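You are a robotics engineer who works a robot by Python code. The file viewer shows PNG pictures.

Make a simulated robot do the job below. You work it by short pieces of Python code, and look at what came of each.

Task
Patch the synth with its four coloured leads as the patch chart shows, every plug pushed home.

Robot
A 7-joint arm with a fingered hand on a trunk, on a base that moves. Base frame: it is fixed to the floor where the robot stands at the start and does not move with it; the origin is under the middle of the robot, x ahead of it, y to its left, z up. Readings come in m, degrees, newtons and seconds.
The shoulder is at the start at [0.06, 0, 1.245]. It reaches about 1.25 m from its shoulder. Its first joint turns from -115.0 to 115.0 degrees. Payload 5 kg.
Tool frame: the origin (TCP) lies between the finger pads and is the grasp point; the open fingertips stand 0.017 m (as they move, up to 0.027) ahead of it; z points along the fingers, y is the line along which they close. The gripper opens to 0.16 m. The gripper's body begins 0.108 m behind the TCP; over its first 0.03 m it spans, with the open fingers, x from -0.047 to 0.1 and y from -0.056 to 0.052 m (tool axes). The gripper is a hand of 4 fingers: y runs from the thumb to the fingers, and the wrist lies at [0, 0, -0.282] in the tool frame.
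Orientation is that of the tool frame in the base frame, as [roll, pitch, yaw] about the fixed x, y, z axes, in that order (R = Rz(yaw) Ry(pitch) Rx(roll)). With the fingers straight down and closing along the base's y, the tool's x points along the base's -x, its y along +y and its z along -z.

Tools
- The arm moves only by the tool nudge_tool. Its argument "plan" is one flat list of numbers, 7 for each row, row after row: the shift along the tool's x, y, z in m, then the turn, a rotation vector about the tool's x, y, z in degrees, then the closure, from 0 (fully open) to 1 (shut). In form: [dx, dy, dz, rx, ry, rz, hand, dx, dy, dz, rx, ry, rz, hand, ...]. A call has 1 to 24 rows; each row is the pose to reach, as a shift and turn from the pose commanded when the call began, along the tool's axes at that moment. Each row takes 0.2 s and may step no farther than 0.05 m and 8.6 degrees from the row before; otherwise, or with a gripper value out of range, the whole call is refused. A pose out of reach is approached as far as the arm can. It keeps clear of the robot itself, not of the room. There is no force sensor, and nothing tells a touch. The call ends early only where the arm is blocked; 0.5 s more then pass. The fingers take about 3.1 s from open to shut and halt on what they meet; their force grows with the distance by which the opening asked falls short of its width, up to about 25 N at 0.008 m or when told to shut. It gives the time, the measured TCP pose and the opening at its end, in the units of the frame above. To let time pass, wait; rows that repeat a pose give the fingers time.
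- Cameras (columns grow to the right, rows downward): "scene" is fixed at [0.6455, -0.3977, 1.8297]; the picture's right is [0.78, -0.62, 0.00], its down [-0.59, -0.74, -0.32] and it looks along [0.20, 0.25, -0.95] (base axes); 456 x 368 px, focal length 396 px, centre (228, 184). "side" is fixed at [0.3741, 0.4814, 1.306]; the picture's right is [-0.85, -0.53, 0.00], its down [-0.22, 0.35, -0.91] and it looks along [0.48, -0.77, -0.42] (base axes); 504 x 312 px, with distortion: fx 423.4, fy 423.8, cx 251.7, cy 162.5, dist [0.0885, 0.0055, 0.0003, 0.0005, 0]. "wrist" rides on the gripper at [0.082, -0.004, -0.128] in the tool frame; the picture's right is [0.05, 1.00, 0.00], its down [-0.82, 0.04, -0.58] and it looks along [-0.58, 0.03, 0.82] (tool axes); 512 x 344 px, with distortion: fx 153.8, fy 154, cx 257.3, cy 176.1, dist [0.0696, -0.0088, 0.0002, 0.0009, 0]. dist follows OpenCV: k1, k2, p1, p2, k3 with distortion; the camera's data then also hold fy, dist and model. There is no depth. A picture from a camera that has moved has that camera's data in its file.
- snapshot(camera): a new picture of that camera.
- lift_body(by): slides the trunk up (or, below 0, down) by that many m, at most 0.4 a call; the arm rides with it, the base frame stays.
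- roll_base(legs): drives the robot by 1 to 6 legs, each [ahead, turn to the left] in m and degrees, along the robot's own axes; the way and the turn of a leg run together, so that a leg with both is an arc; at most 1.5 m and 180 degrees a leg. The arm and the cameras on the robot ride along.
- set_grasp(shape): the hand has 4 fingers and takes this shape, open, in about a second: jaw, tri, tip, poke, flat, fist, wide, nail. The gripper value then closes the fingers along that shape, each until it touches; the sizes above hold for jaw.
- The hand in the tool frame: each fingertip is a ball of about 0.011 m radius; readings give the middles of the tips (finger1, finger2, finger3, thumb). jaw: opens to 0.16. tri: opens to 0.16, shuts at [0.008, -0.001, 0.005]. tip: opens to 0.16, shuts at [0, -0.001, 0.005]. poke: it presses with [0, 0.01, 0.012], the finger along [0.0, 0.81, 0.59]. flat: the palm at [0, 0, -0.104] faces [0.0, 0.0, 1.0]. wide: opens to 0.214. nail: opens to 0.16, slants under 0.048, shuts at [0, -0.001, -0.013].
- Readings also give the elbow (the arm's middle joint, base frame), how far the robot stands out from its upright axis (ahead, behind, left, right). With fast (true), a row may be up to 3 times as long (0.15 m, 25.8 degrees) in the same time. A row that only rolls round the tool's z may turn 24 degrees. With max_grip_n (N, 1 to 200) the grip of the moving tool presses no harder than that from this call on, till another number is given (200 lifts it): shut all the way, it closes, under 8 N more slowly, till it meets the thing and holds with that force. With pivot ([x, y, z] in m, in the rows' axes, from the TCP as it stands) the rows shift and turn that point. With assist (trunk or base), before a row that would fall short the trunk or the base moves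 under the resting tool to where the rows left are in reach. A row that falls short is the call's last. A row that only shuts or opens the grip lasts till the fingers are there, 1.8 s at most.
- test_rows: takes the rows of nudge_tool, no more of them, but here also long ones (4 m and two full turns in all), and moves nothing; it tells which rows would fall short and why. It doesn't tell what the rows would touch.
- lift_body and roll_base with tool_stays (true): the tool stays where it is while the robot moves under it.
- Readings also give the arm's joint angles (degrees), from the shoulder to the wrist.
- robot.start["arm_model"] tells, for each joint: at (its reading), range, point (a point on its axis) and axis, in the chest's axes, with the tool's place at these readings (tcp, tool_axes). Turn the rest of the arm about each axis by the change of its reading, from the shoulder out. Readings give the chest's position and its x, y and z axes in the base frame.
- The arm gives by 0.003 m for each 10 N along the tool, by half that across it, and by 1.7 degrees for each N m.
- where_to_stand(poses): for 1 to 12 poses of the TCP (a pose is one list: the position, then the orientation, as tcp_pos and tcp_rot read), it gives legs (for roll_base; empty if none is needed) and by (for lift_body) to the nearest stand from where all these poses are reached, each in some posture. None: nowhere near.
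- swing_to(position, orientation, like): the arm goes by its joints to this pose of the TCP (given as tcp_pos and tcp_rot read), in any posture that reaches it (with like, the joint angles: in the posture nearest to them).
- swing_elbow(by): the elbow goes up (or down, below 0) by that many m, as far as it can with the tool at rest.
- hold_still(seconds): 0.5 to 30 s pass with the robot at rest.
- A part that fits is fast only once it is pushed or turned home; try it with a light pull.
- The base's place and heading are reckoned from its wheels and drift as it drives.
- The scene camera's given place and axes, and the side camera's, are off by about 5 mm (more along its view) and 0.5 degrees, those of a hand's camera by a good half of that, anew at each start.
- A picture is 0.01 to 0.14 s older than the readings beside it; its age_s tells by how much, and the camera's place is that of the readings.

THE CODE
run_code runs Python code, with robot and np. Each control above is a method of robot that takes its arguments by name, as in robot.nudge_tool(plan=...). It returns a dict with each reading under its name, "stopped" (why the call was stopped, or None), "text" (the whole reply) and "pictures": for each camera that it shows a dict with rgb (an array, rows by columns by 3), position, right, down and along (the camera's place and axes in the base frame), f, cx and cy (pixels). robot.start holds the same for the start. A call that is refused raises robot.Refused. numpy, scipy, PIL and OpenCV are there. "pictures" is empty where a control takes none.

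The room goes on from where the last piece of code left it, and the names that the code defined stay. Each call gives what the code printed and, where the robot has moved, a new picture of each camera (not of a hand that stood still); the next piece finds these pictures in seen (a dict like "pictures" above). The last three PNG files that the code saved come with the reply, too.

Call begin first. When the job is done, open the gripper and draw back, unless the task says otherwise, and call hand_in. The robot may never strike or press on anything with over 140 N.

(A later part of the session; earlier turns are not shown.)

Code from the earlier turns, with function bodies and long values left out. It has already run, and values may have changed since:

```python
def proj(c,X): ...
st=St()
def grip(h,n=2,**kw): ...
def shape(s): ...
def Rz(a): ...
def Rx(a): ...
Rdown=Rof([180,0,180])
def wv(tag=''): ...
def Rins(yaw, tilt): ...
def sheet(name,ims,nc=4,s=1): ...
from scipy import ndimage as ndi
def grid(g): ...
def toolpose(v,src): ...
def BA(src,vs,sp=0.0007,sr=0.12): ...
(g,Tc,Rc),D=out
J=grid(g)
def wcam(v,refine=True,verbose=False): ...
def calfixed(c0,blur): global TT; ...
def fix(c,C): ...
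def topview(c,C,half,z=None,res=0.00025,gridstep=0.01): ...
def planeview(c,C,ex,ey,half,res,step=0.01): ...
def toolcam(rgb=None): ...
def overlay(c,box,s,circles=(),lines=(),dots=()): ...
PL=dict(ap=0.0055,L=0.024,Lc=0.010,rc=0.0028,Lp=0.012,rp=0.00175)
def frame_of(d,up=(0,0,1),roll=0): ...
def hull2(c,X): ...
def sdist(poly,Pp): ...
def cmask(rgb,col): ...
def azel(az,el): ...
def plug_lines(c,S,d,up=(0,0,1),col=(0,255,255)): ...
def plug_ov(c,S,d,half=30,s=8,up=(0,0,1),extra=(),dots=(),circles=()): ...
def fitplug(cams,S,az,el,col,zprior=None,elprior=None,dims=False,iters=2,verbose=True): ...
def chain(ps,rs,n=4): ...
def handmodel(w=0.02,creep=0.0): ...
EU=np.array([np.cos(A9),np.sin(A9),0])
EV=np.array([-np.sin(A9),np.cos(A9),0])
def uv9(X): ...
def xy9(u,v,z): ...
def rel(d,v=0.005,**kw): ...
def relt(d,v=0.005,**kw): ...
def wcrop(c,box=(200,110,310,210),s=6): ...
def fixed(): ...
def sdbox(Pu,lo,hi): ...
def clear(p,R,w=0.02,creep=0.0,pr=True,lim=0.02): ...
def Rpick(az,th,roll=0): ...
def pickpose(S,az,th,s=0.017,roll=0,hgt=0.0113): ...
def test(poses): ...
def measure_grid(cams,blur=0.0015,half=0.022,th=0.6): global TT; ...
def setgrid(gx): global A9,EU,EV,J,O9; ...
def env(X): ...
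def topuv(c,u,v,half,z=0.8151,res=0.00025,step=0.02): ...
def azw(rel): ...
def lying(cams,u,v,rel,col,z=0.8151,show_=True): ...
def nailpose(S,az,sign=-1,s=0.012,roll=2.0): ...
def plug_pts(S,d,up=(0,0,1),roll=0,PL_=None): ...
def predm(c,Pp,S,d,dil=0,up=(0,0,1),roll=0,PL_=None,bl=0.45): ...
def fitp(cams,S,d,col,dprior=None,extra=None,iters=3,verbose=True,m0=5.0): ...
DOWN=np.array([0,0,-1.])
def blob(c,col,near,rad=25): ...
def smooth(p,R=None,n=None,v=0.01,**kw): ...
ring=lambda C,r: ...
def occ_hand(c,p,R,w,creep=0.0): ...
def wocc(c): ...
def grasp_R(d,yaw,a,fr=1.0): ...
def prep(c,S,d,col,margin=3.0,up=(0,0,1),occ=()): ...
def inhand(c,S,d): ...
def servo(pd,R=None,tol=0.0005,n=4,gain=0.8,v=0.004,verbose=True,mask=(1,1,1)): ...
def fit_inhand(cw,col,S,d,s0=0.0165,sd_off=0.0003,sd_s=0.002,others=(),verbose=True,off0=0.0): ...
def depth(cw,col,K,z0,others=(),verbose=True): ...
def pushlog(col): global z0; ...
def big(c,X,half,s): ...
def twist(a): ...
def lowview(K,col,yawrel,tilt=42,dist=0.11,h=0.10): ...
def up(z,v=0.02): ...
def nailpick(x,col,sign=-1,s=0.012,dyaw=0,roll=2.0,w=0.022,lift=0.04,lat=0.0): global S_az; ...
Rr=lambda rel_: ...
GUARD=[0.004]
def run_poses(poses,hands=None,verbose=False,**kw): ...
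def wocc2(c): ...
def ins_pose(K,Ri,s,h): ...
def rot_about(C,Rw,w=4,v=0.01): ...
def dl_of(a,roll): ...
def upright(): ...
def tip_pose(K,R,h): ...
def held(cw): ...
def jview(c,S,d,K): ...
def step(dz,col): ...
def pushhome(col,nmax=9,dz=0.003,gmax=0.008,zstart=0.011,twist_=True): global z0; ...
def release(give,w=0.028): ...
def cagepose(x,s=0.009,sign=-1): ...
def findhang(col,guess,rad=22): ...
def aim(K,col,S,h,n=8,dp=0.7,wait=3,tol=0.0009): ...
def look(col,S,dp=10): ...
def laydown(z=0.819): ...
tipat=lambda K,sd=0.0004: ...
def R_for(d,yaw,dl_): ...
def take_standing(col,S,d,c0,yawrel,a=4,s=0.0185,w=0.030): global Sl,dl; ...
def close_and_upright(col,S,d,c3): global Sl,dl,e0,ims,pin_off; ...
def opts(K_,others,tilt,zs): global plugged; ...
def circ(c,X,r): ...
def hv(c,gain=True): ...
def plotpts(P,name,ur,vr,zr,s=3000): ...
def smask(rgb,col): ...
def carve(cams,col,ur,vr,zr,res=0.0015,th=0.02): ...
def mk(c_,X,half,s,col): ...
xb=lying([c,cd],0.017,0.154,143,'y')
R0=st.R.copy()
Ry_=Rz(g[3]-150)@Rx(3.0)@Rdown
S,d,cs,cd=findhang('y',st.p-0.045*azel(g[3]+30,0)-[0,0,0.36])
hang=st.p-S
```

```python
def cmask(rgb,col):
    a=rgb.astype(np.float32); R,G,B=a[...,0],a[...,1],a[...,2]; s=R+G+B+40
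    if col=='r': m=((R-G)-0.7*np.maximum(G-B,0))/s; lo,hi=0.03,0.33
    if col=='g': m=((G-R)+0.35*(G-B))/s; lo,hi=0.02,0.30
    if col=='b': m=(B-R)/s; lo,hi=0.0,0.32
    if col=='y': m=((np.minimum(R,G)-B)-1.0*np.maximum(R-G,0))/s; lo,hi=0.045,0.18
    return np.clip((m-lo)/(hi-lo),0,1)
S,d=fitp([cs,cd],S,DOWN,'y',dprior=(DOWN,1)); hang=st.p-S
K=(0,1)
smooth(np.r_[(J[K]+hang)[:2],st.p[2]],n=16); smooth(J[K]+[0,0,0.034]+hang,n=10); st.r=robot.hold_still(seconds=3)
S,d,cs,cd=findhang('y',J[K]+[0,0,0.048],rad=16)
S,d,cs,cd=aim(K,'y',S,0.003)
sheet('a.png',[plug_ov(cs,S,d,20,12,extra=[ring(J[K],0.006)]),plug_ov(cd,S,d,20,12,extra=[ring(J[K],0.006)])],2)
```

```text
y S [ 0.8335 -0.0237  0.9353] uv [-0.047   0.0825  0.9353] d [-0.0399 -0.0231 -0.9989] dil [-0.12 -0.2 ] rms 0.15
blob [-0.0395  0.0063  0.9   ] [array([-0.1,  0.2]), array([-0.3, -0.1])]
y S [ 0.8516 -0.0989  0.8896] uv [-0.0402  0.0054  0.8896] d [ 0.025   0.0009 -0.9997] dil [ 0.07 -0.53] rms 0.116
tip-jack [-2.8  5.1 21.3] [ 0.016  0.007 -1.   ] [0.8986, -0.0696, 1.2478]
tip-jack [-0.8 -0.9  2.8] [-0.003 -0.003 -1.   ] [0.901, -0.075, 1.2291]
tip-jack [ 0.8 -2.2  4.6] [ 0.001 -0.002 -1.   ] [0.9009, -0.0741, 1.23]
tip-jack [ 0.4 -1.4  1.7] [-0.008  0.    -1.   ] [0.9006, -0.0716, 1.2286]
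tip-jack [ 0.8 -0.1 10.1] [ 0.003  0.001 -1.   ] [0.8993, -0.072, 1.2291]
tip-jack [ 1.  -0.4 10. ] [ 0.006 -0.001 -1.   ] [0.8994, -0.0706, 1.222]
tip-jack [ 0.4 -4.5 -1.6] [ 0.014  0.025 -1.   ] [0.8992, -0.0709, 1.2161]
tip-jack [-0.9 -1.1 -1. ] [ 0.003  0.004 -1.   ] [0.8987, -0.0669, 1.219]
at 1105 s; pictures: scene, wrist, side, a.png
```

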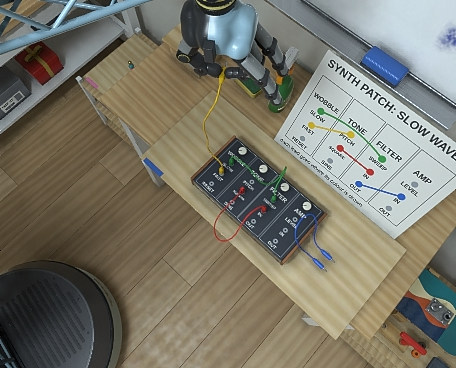

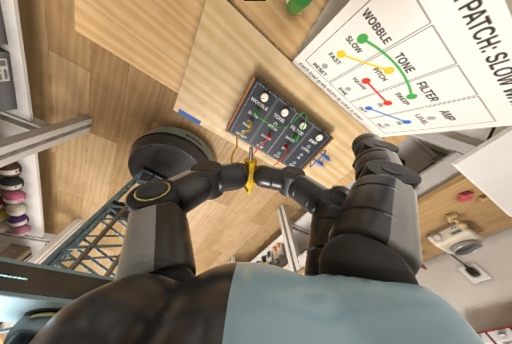

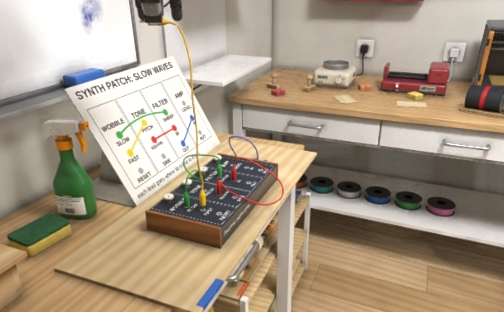

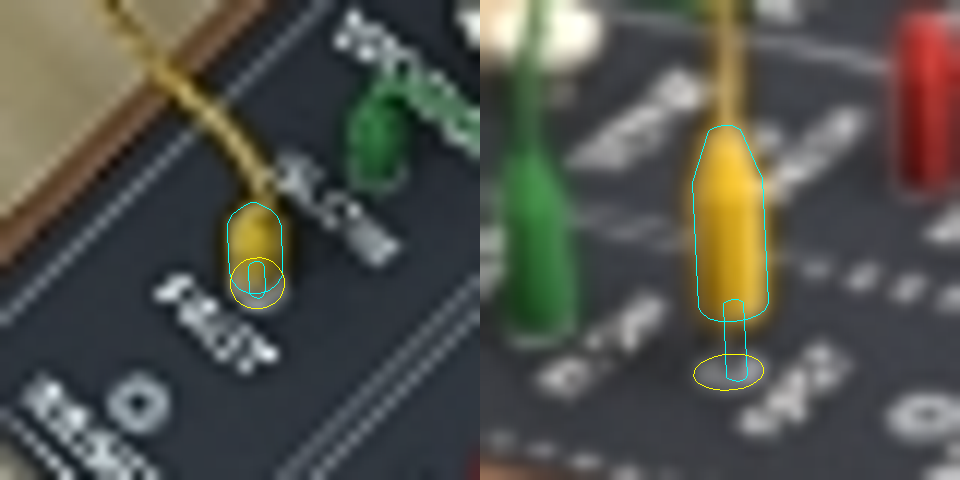

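```python
ims=[]
S,d=look('y',S)
for dz in (0.005,0.006):
    smooth(st.p-[0,0,dz],n=4); st.r=robot.hold_still(seconds=1.0); S,d=look('y',S)
sheet('a.png',ims,4)
```

```text
tip-jack [-0.7 -1.  -1.1] lean 0.9
tip-jack [-1.1 -0.6 -0.8] lean 1.2
tip-jack [ 1.9 -4.  -2.3] lean 5.0
at 1109 s; pictures: scene, wrist, side, a.png
```

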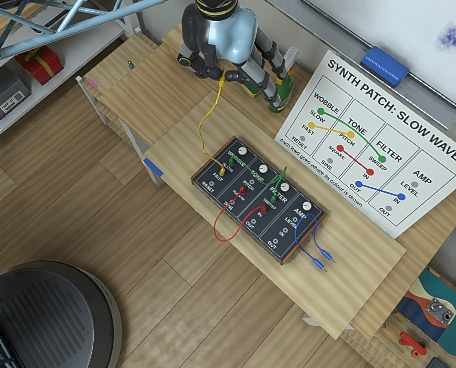

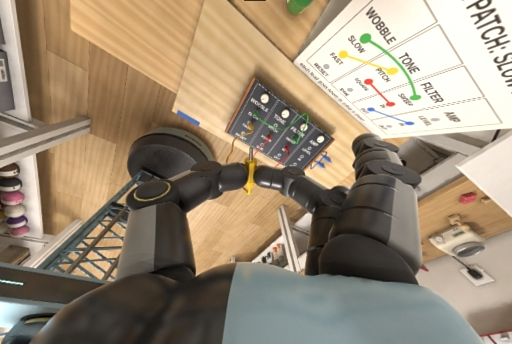

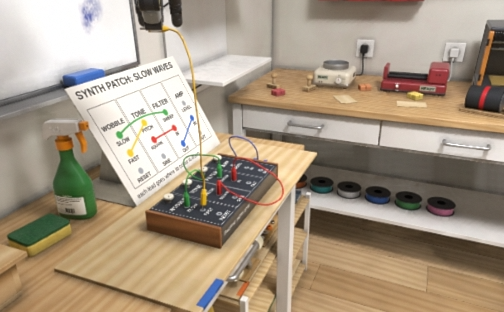

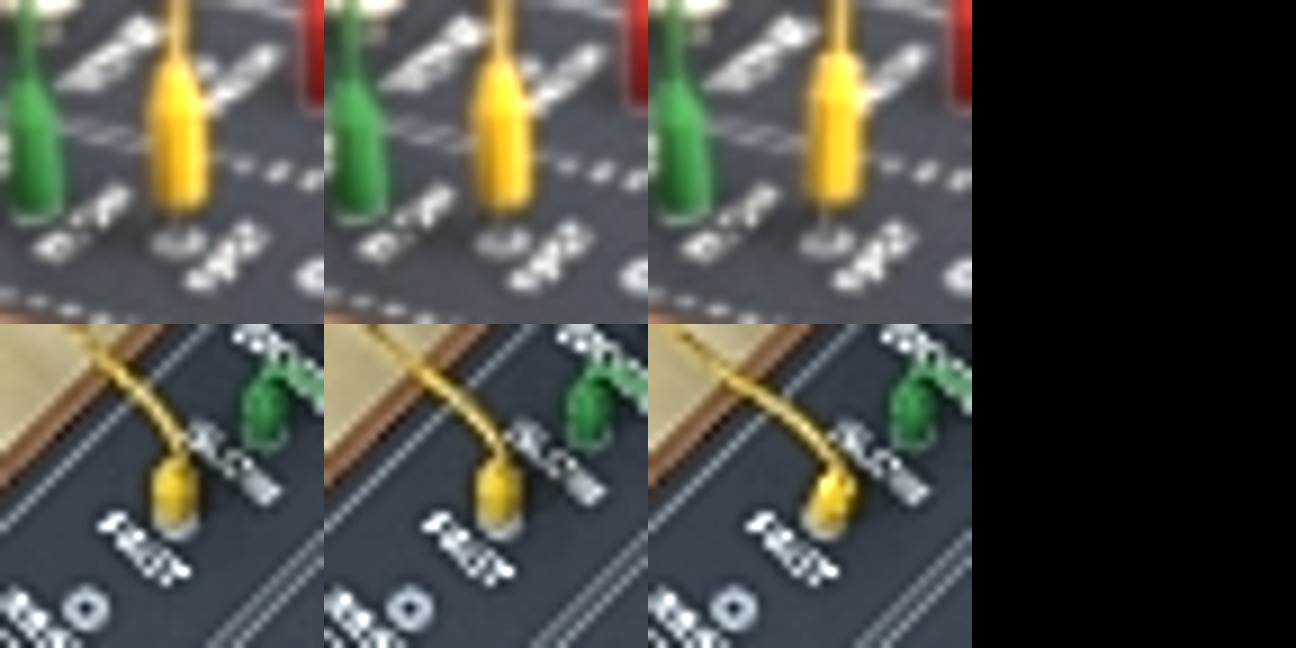

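```python
def look2(col,S,d):
    cs,cd=fixed(); S1,d1=fitp([cs,cd],S,d,col,dprior=(DOWN,15),verbose=False); S2,d2=fitp([cs,cd],S1,d1,col,extra=tipat(K),verbose=False)
    print('free tip',((uv9(S1+PL['Lp']*d1)-uv9(J[K]))*1000).round(1),'lean %.1f'%np.degrees(np.arccos(-d1[2])),'| tied lean (top toward u,v)',np.degrees([-d2@EU,-d2@EV]).round(1))
    ims.append(np.concatenate([big(cd,J[K]+[0,0,0.02],18,9),big(cs,J[K]+[0,0,0.02],18,9)],0)); return S2,d2
ims=[]
for dz in (0.008,0.015):
    smooth(st.p-[0,0,dz],n=5); st.r=robot.hold_still(seconds=1.0); S,d=look2('y',S,d)
sheet('a.png',ims,4)
```

```text
free tip [-1.2 -0.4 -1.8] lean 12.0 | tied lean (top toward u,v) [  0.5 -12.3]
free tip [ 1.1 -4.6 -2.3] lean 5.1 | tied lean (top toward u,v) [ -0.3 -12.3]
at 1114 s; pictures: scene, wrist, side, a.png
```

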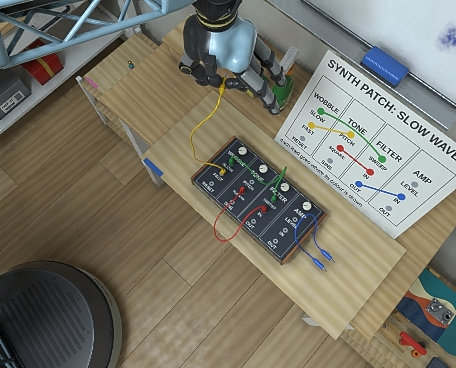

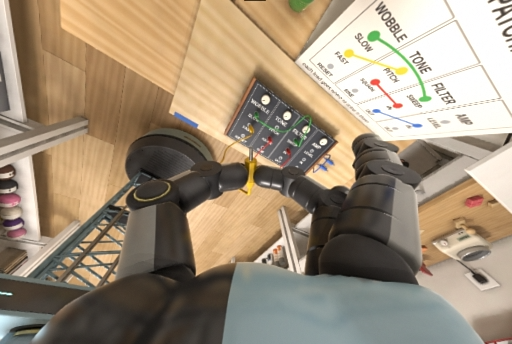

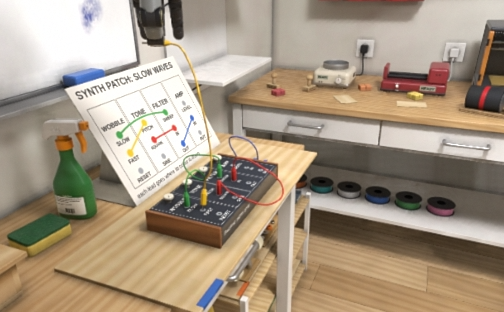

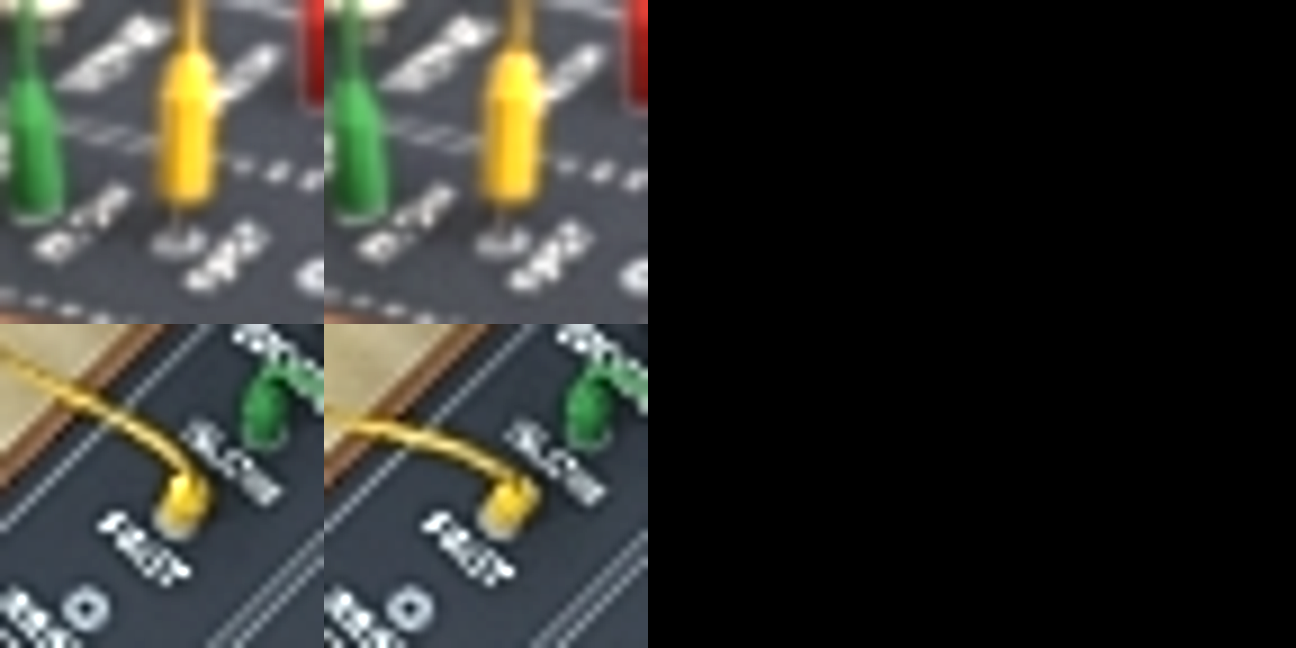

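```python
ims=[]
for w_ in [(0.03,0.10,1.11),(0.055,0.155,1.01),(0.06,0.16,0.92)]:
    smooth(xy9(*w_),v=0.007); S,d=look2('y',S,d)
GUARD[0]=0
smooth(xy9(0.06,0.16,0.845),v=0.006); S,d=look2('y',S,d)
sheet('a.png',ims,4)
```

```text
free tip [ 1.1 -5.3 -2.3] lean 4.6 | tied lean (top toward u,v) [  1.6 -15.1]
free tip [ 0.3 -6.3 -0.9] lean 1.8 | tied lean (top toward u,v) [-1.2 -4.3]
free tip [-1.3  0.2 -1.9] lean 15.5 | tied lean (top toward u,v) [ 8.6 -6.4]
free tip [ 0.6 -0.8 -2.1] lean 11.3 | tied lean (top toward u,v) [11.2 -7.4]
at 1127 s; pictures: scene, wrist, side, a.png
```

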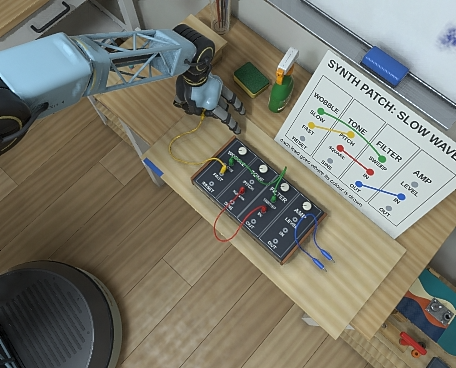

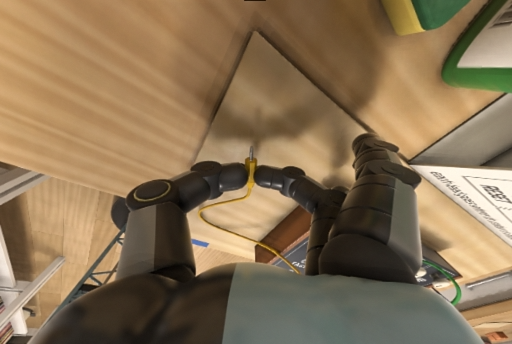

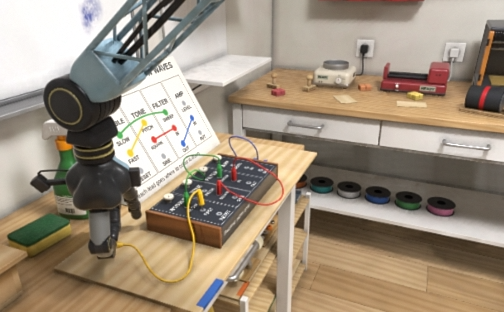

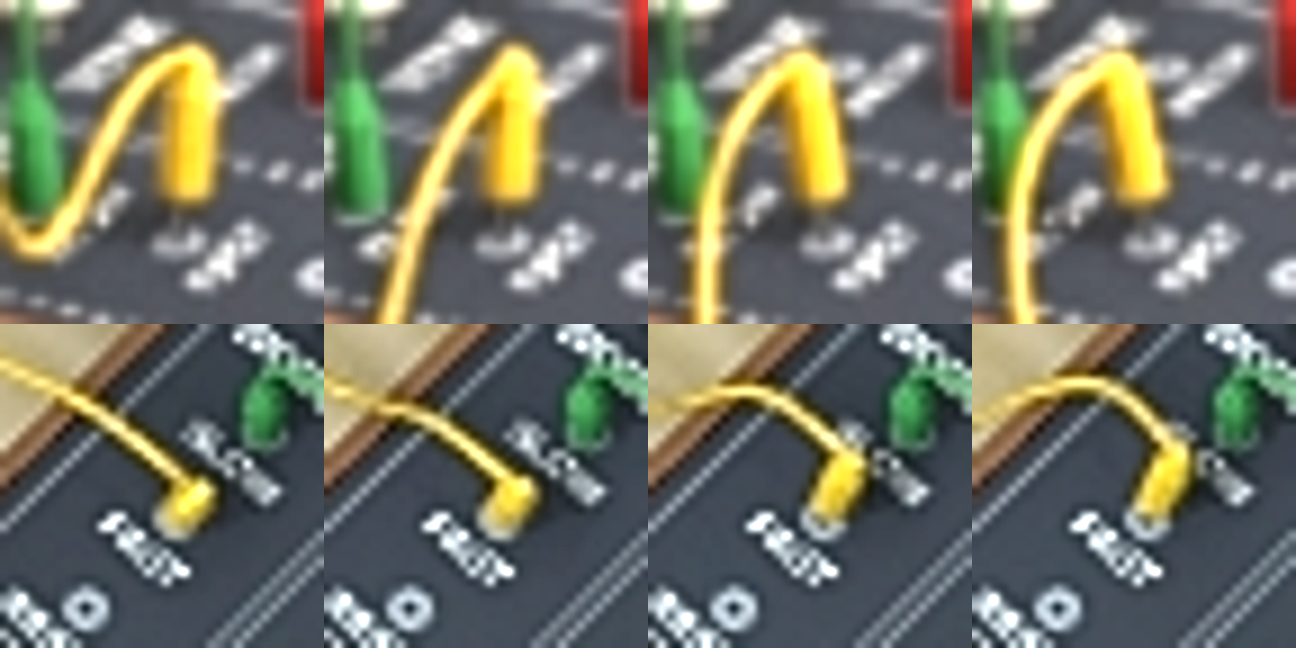

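```python
smooth(xy9(0.07,0.152,0.835),v=0.004); clear(xy9(0.07,0.152,0.819),st.R,0.024,0,lim=0.03)
laydown(); GUARD[0]=0.004
ims=[]; S,d=look2('y',S,d)
up(0.99); smooth(J[K]+[-0.02,0.01,0.125],Rins(g[3]-40,8),v=0.012); st.r=robot.hold_still(seconds=0.7)
print(st.r['joint angles'])
c=wocc(wcam(wv())); cs,cd=fixed(); S,d=fitp([c,cd],S,d,'y',extra=tipat(K)); print(np.degrees([-d@EU,-d@EV]))
sheet('a.png',[plug_ov(c,S,d,30,8,extra=[ring(J[K],0.006)]),plug_ov(cd,S,d,30,8,extra=[ring(J[K],0.006)])],2)
```

```text
{'thumbtip': (-8.1, 'board'), 'fingtip': (-5.6, 'board'), 'thumb': (6.5, 'board'), 'fing': (8.0, 'board'), 'idle1': (20.9, 'board'), 'idle3': (15.8, 'synth')}
free tip [ 1.6 -2.2 -1.1] lean 9.3 | tied lean (top toward u,v) [12.7 -5.8]
[26.4, 51.0, 31.6, 89.0, -41.0, 44.4, -35.4]
y S [ 0.8581 -0.105   0.8671] uv [-0.0347 -0.0016  0.8671] d [-0.2292  0.001  -0.9734] dil [-0.25 -0.7 ] rms 0.152
[12.9815 -1.9929]
at 1148 s; pictures: scene, wrist, side, a.png
```

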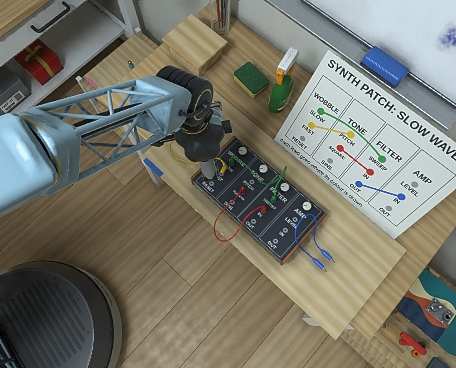

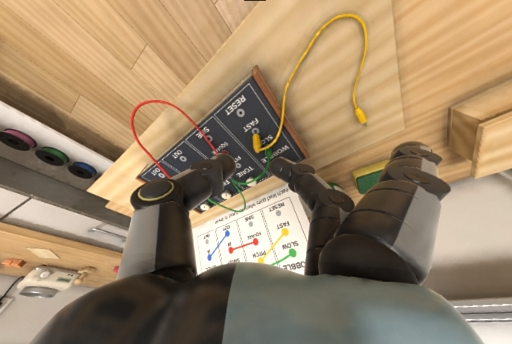

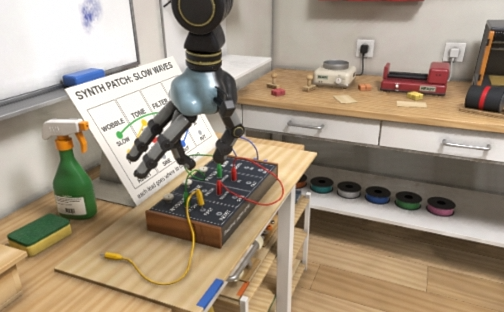

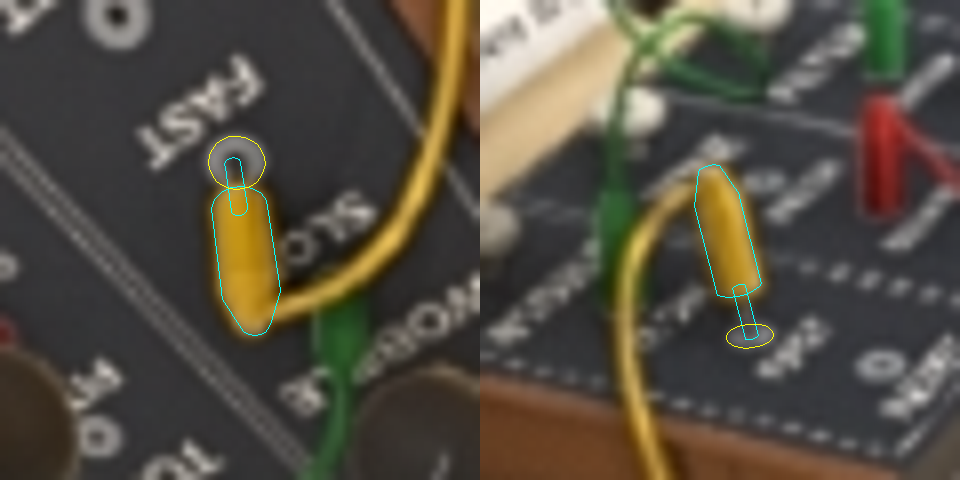

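```python
def carve2(cams,col,ur,vr,zr,res=0.0015,th=0.3):
    U,V,Z=np.meshgrid(np.arange(*ur,res),np.arange(*vr,res),np.arange(*zr,res),indexing='ij')
    X=(J[(0,0)]*[1,1,0]+U[...,None]*EU+V[...,None]*EV+Z[...,None]*np.array([0,0,1.])).reshape(-1,3); sc=np.ones(len(X))
    for c_ in cams:
        m=cmask(c_['rgb'],col); P=proj(c_,X); sc=np.minimum(sc,ndi.map_coordinates(m,[P[:,1],P[:,0]],order=1,cval=0.0))
    k=sc>th; return np.c_[U.ravel()[k],V.ravel()[k],Z.ravel()[k],sc[k]],X[k]
rg=((-0.14,0.10),(-0.04,0.2),(0.81,0.92))
P,XC=carve2([c,cd],'y',*rg,th=0.35); print(len(P)); plotpts(P,'a.png',*rg)
```

```text
10214
at 1148 s; pictures: a.png
```

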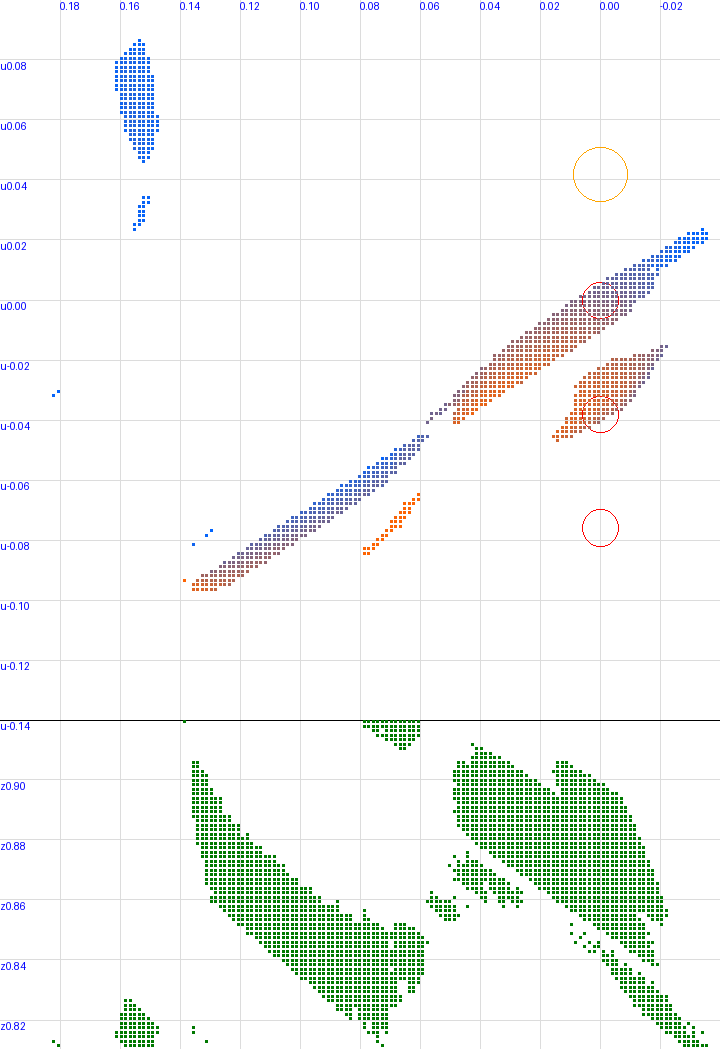

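```python
sheet('a.png',[topuv(cc,-0.03,0.03,0.08,z=0.895,res=0.00025) for cc in (c,cs)],2)
```

```text
at 1148 s; pictures: a.png
```

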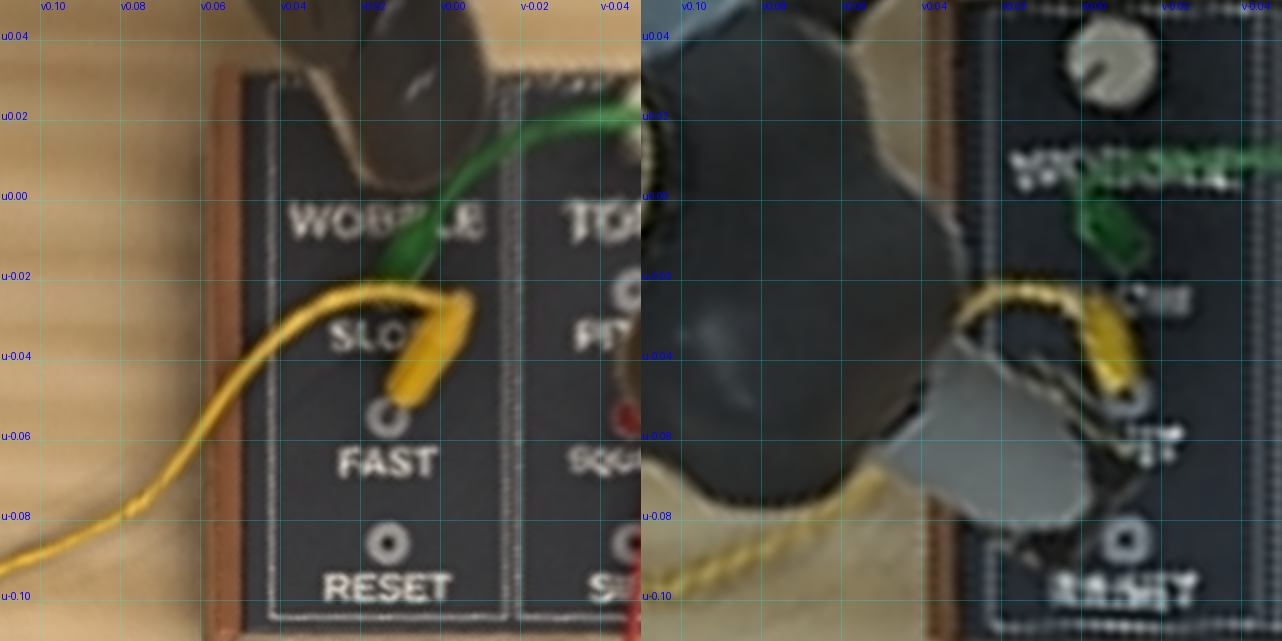

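```python
smooth(J[K]+[-0.012,0.005,0.125],Rins(g[3]+35,6),v=0.012); st.r=robot.hold_still(seconds=0.7)
c1=wocc(wcam(wv())); S,d=fitp([c,c1,cd],S,d,'y',extra=tipat(K)); print(np.degrees([-d@EU,-d@EV]))
S,d,c3=take_standing('y',S,d,[c,c1],35,a=8)
print(st.r['joint angles'])
```

```text
y S [ 0.8582 -0.1048  0.867 ] uv [-0.0345 -0.0014  0.867 ] d [-0.2858  0.0514 -0.9569] dil [-0.24 -0.07 -0.75] rms 0.153
[15.7632 -5.3278]
{'thumbtip': (8.9, 'plugs')}
{'thumbtip': (5.7, 'plugs'), 'thumb': (12.5, 'plugs')}
y S [ 0.8582 -0.1046  0.8675] uv [-0.0345 -0.0012  0.8675] d [-0.2204  0.0465 -0.9743] dil [-0.32 -0.28 -0.05] rms 0.136
servo 3 left [ 0.02  0.14 -1.05] n 1
y S [ 0.8634 -0.1021  0.8644] uv [-0.029   0.0006  0.8644] d [-0.6915 -0.0118 -0.7223] dil [0.57] rms 0.201
pinch 15.3 mm from shoulder, axis offset [-11.6  -7.7   8.7] a 30.0 roll 12.4
pinch 19.5 mm from shoulder, axis offset [-0.2  0.4  0.1] a 5.4 roll -6.9
[31.1, 77.9, 50.3, 56.3, -40.8, 77.3, -123.7]
at 1164 s; pictures: scene, wrist, side, a.png
```

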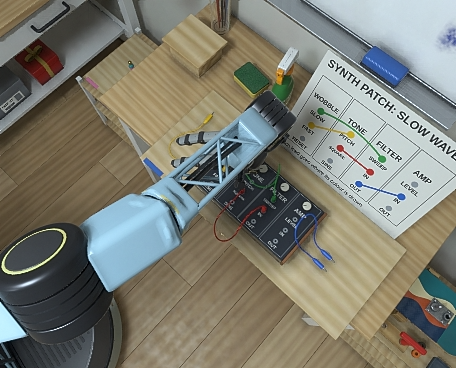

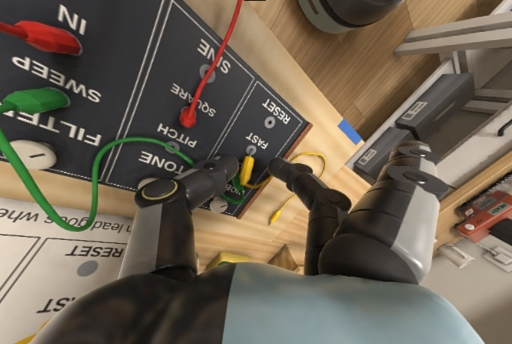

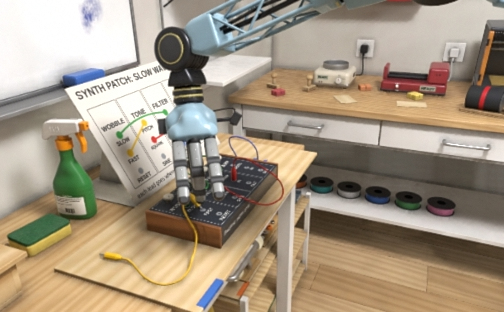

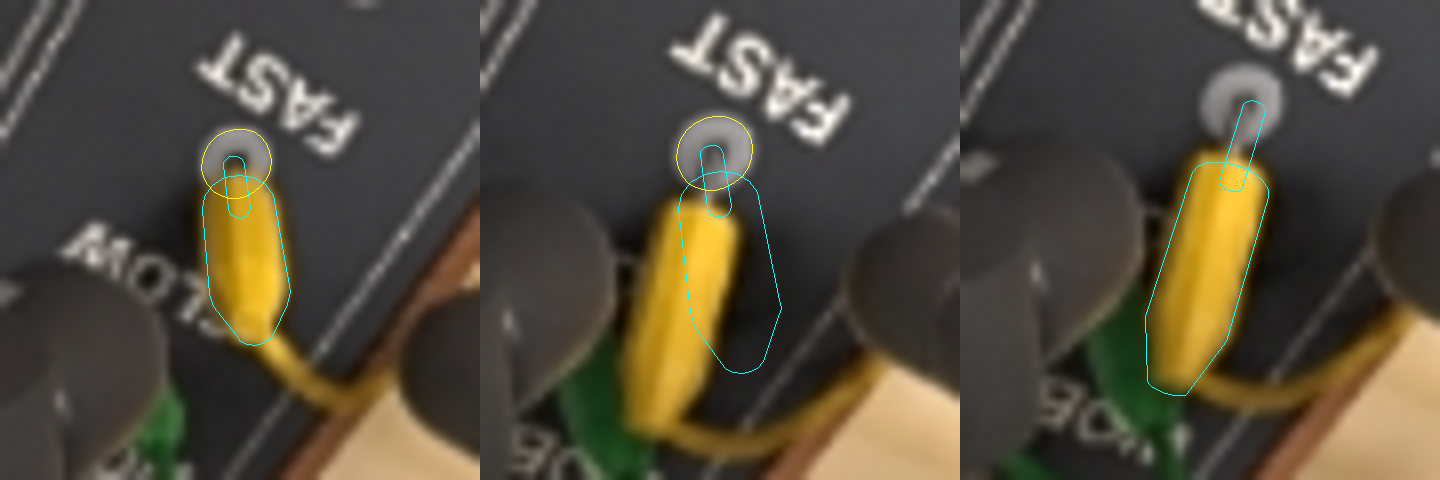

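```python
relt([0,0,-0.05],0.005); rel([0,0,0.06],0.012); GUARD[0]=0.004
smooth(xy9(0.06,0.14,0.97),Rr(0),v=0.012); st.r=robot.hold_still(seconds=0.7)
c=wcam(wv()); cs,cd=fixed()
sheet('a.png',[big(cs,J[K]+[0,0,0.02],30,8),big(cd,J[K]+[0,0,0.02],30,8),big(c,J[K]+[0,0,0.02],30,8)],3)
```

```text
at 1173 s; pictures: scene, wrist, side, a.png
```

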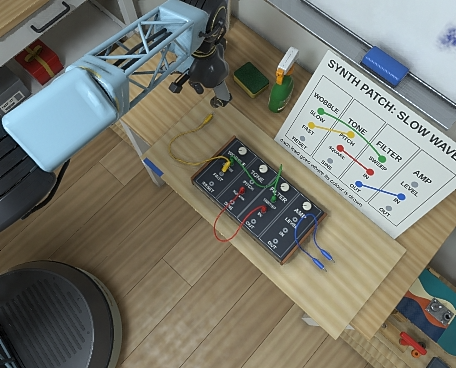

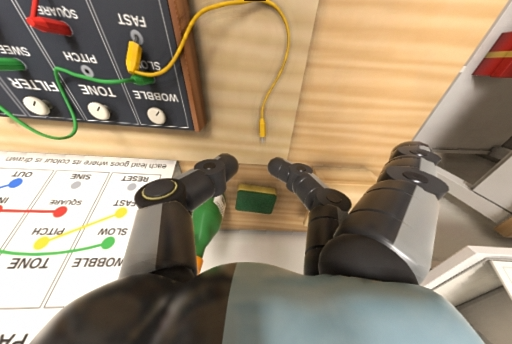

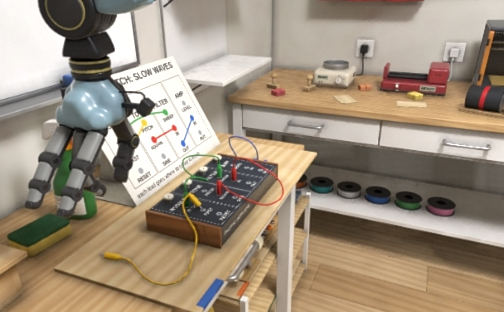

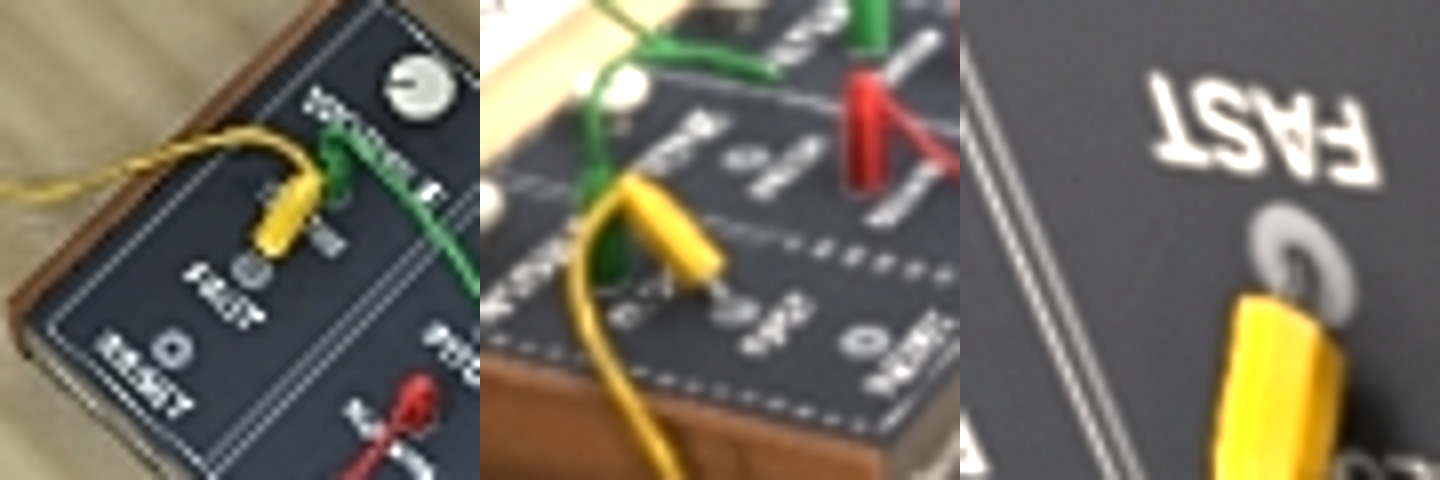

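```python
shape('nail'); grip(1-0.05/0.16,2,max_grip_n=200)
smooth(xy9(0.08,0.15,0.91),Rr(0),v=0.012); st.r=robot.hold_still(seconds=0.5); c=wcam(wv()); cs,cd=fixed()
xb=lying([c],0.082,0.156,3,'y')
sheet('b.png',[plug_ov(cc,xb[:3],azel(xb[3],0),30,8) for cc in (c,cd)],2)
S_az=xb[3]; p,R=nailpose(xb[:3],xb[3],-1); clear(p+[0,0,0.012],R,0.022,0,lim=0.03)
```

```text
y S [0.9506 0.0681 0.8151] az,el,dil [15.3897 -0.0037 -0.4965] [] rms 0.11
   uv [0.0824 0.156  0.8151] rel 6.9081483246114
{'thumbtip': (-5.4, 'board'), 'fingtip': (-3.9, 'board'), 'thumb': (9.4, 'board'), 'fing': (9.5, 'board'), 'idle1': (24.7, 'bench'), 'idle3': (24.7, 'bench')}
at 1178 s; pictures: scene, wrist, side, b.png
```

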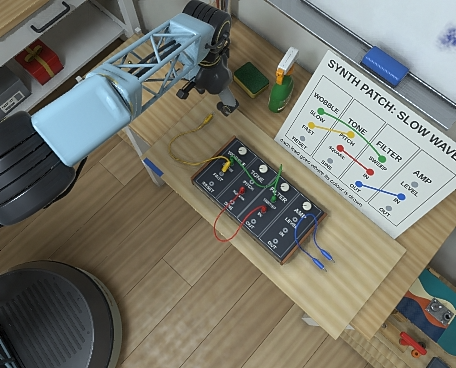

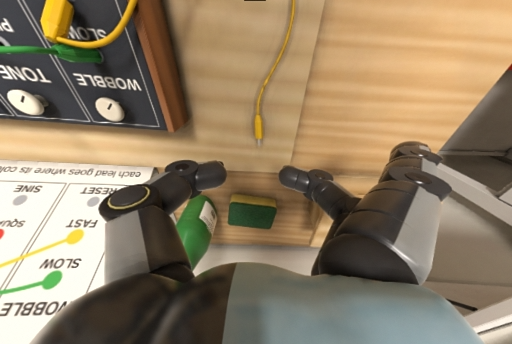

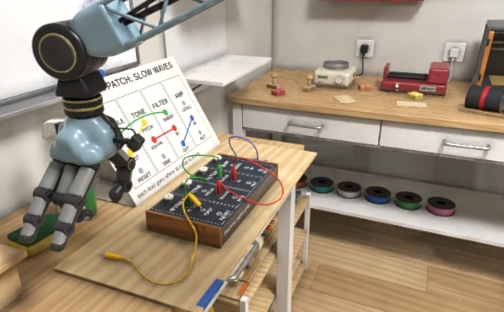

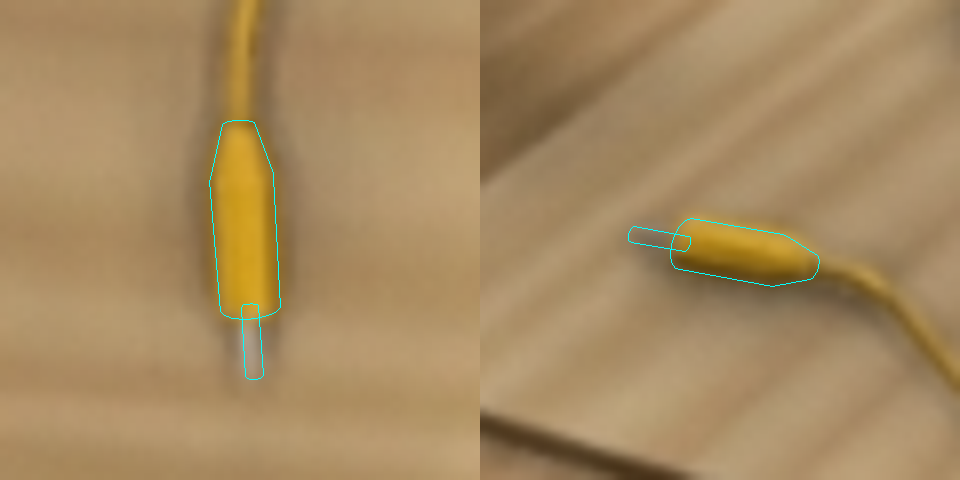

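```python
nailpick(xb,'y',sign=-1,s=0.012,roll=2.5,lift=0.04)
assert st.r['gripper_width']>0.002
ims=[]; S=J[K]+0.012*np.array([0.7,0,0.7]); d=-np.array([0.7,0.05,0.7])
smooth(xy9(0.04,0.14,1.0),v=0.01); smooth(xy9(0.015,0.05,1.13),v=0.008); S,d=look2('y',S,d)
smooth(xy9(0.012,0.007,1.19),v=0.006); st.r=robot.hold_still(seconds=1); S,d=look2('y',S,d)
smooth(xy9(0.012,0.007,1.21),v=0.004); st.r=robot.hold_still(seconds=1); S,d=look2('y',S,d)
sheet('b.png',ims,4)
```

```text
err [ 0.2319 -0.0972 -0.7374] n 0
down [ 0.9778 -0.0811 -0.1255]
0.0047 [[0.0301, 0.1114, -0.0045], [-0.0002, 0.0118, -0.0116], [-0.0298, 0.1089, -0.0017], [0.0, -0.0166, -0.0139]]
0.0045 [[0.03, 0.102, 0.0025], [-0.0002, 0.0118, -0.0116], [-0.0306, 0.1111, -0.0045], [0.0, -0.0166, -0.0139]]
free tip [-2.  -0.5  1.5] lean 50.9 | tied lean (top toward u,v) [41.8 -1. ]
free tip [-2.3 -1.   1.8] lean 52.0 | tied lean (top toward u,v) [43.1 -0. ]
free tip [  6.   26.5 -50.7] lean 42.8 | tied lean (top toward u,v) [-13. -21.]
at 1204 s; pictures: scene, wrist, side, a.png, b.png
```

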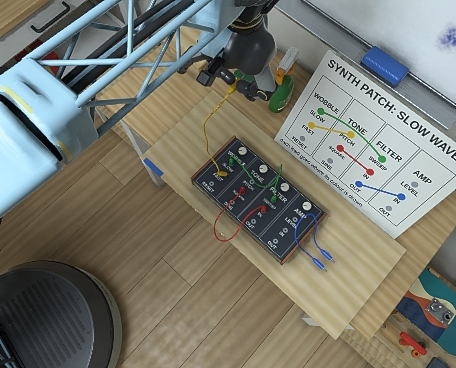

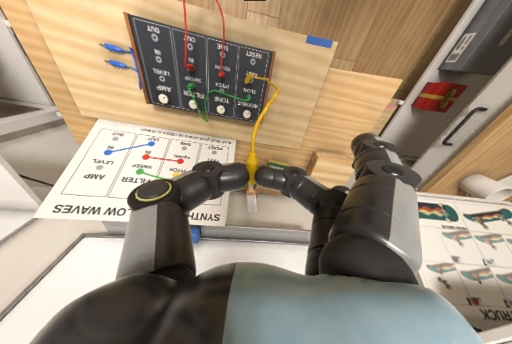

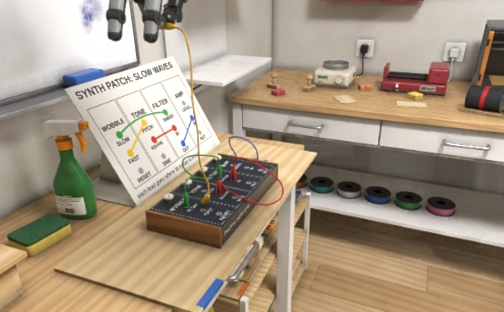

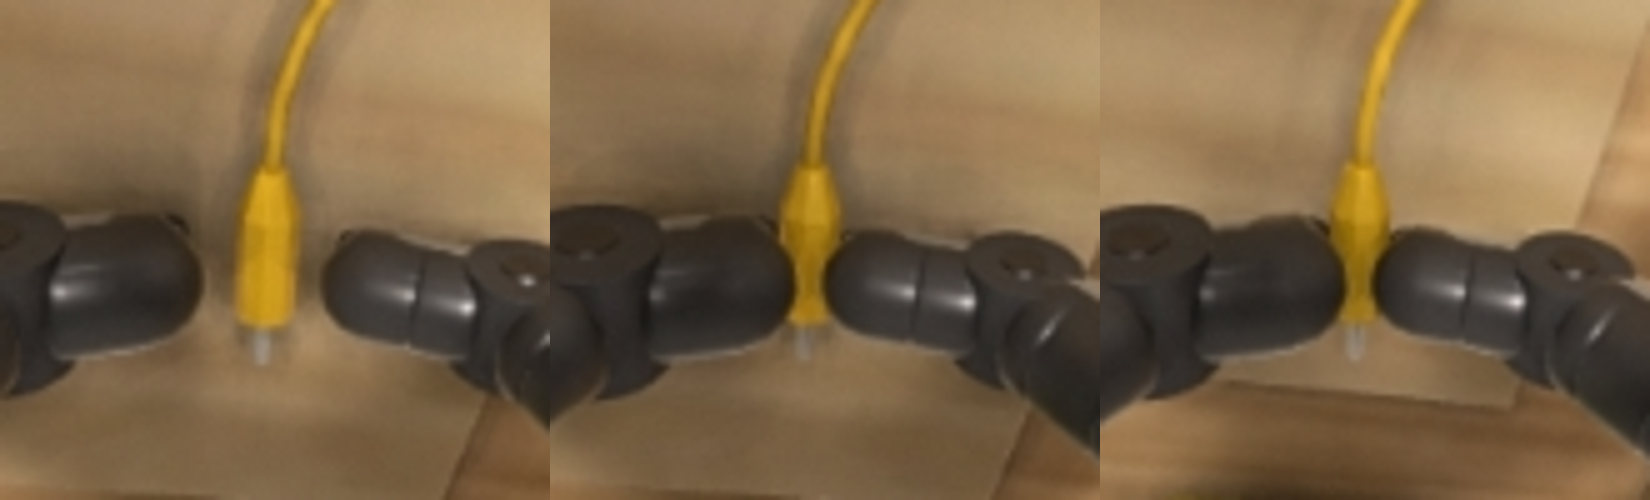

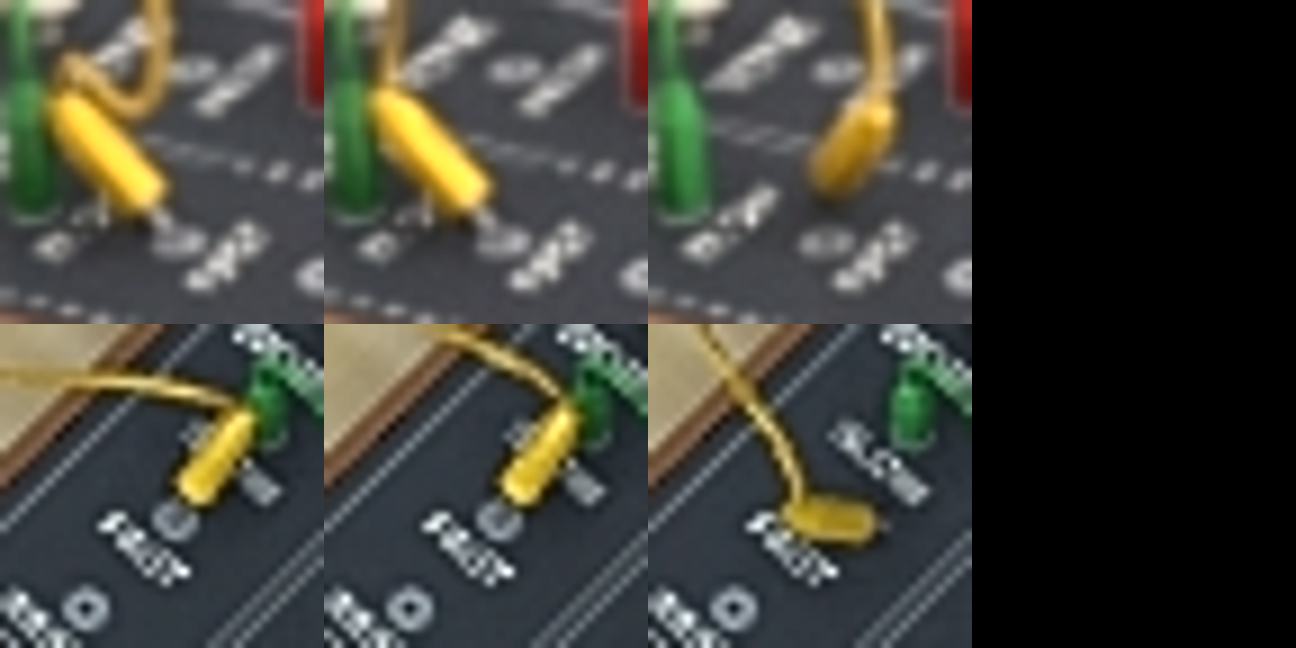

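```python
smooth(xy9(0.012,0.007,1.255),v=0.005); st.r=robot.hold_still(seconds=4)
S,d,cs,cd=findhang('y',J[K]+[0,0,0.055],rad=22); print(uv9(S))
sheet('a.png',[plug_ov(cs,S,d,20,12,extra=[ring(J[K],0.006)]),plug_ov(cd,S,d,20,12,extra=[ring(J[K],0.006)])],2)
```

```text
blob [-0.0424 -0.0011  0.9214] [array([ 0.1, -0.2]), array([0.3, 0.1])]
y S [ 0.8519 -0.1045  0.9   ] uv [-0.0408 -0.0002  0.9   ] d [ 0.0191  0.0155 -0.9997] dil [-0.   -0.36] rms 0.184
[-0.0408 -0.0002  0.9   ]
at 1211 s; pictures: scene, wrist, side, a.png
```

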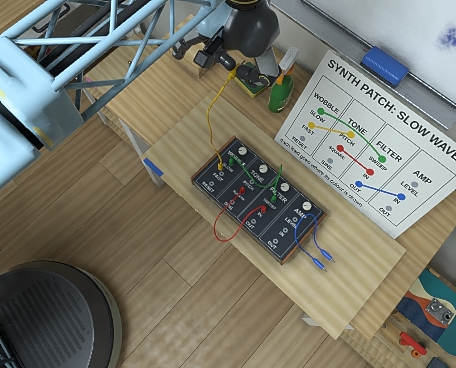

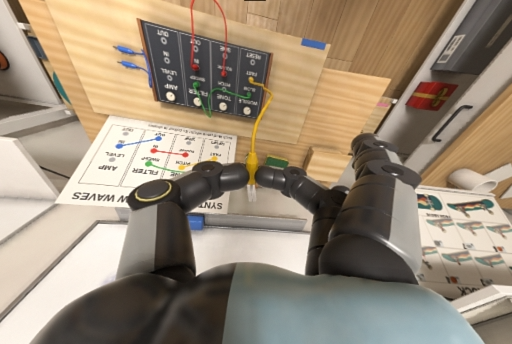

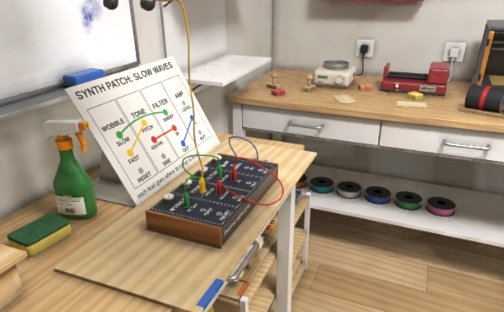

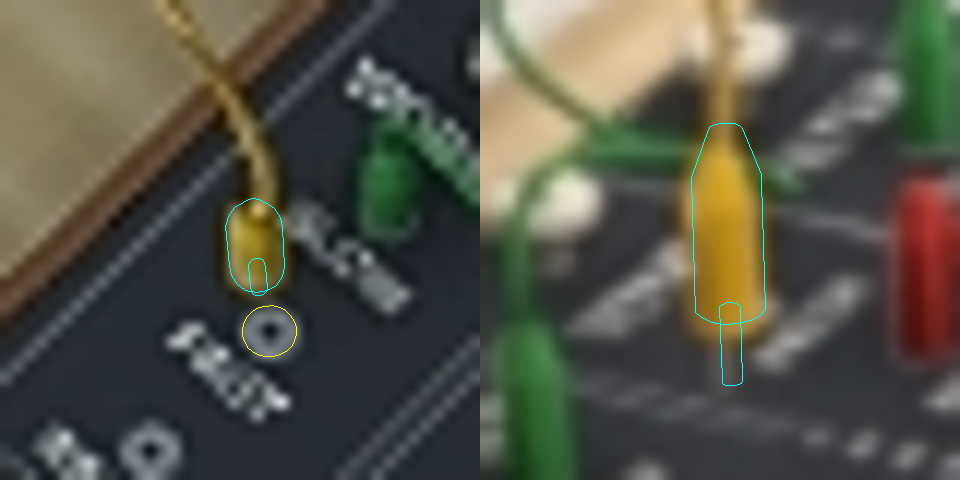

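```python
def fitm(cams,S,col,d0=DOWN,dp=0.7,verbose=True):
    data=[prep(c_,S,d0,col,6.0) for c_ in cams]
    cost=lambda S_,d_:sum(((predm(c_,Pp,S_,d_,-0.2,bl=0.6)-m)**2).sum() for c_,(Pp,m) in zip(cams,data))
    best=None
    for dz in (-0.005,0,0.005):
        S1,d1=fitp(cams,S+[0,0,dz],d0,col,dprior=(DOWN,dp),verbose=False); k=cost(S1,d1)
        if best is None or k<best[0]: best=(k,S1,d1)
    S1,d1=fitp(cams,best[1],best[2],col,dprior=(DOWN,dp),verbose=False,iters=2,m0=2.5)
    if cost(S1,d1)>best[0]: S1,d1=best[1:]
    if verbose: print('tip-jack uvz',((uv9(S1+PL['Lp']*d1)-uv9(J[K]))*1000).round(1),d1.round(3),'cost %.1f'%best[0])
    return S1,d1
S,d=fitm([cs,cd],S,'y')
sheet('a.png',[plug_ov(cs,S,d,20,12,extra=[ring(J[K],0.006)]),plug_ov(cd,S,d,20,12,extra=[ring(J[K],0.006)])],2)
```

```text
tip-jack uvz [-2.6 -0.4 31.9] [ 0.016 -0.002 -1.   ] cost 9.7
at 1211 s; pictures: a.png
```

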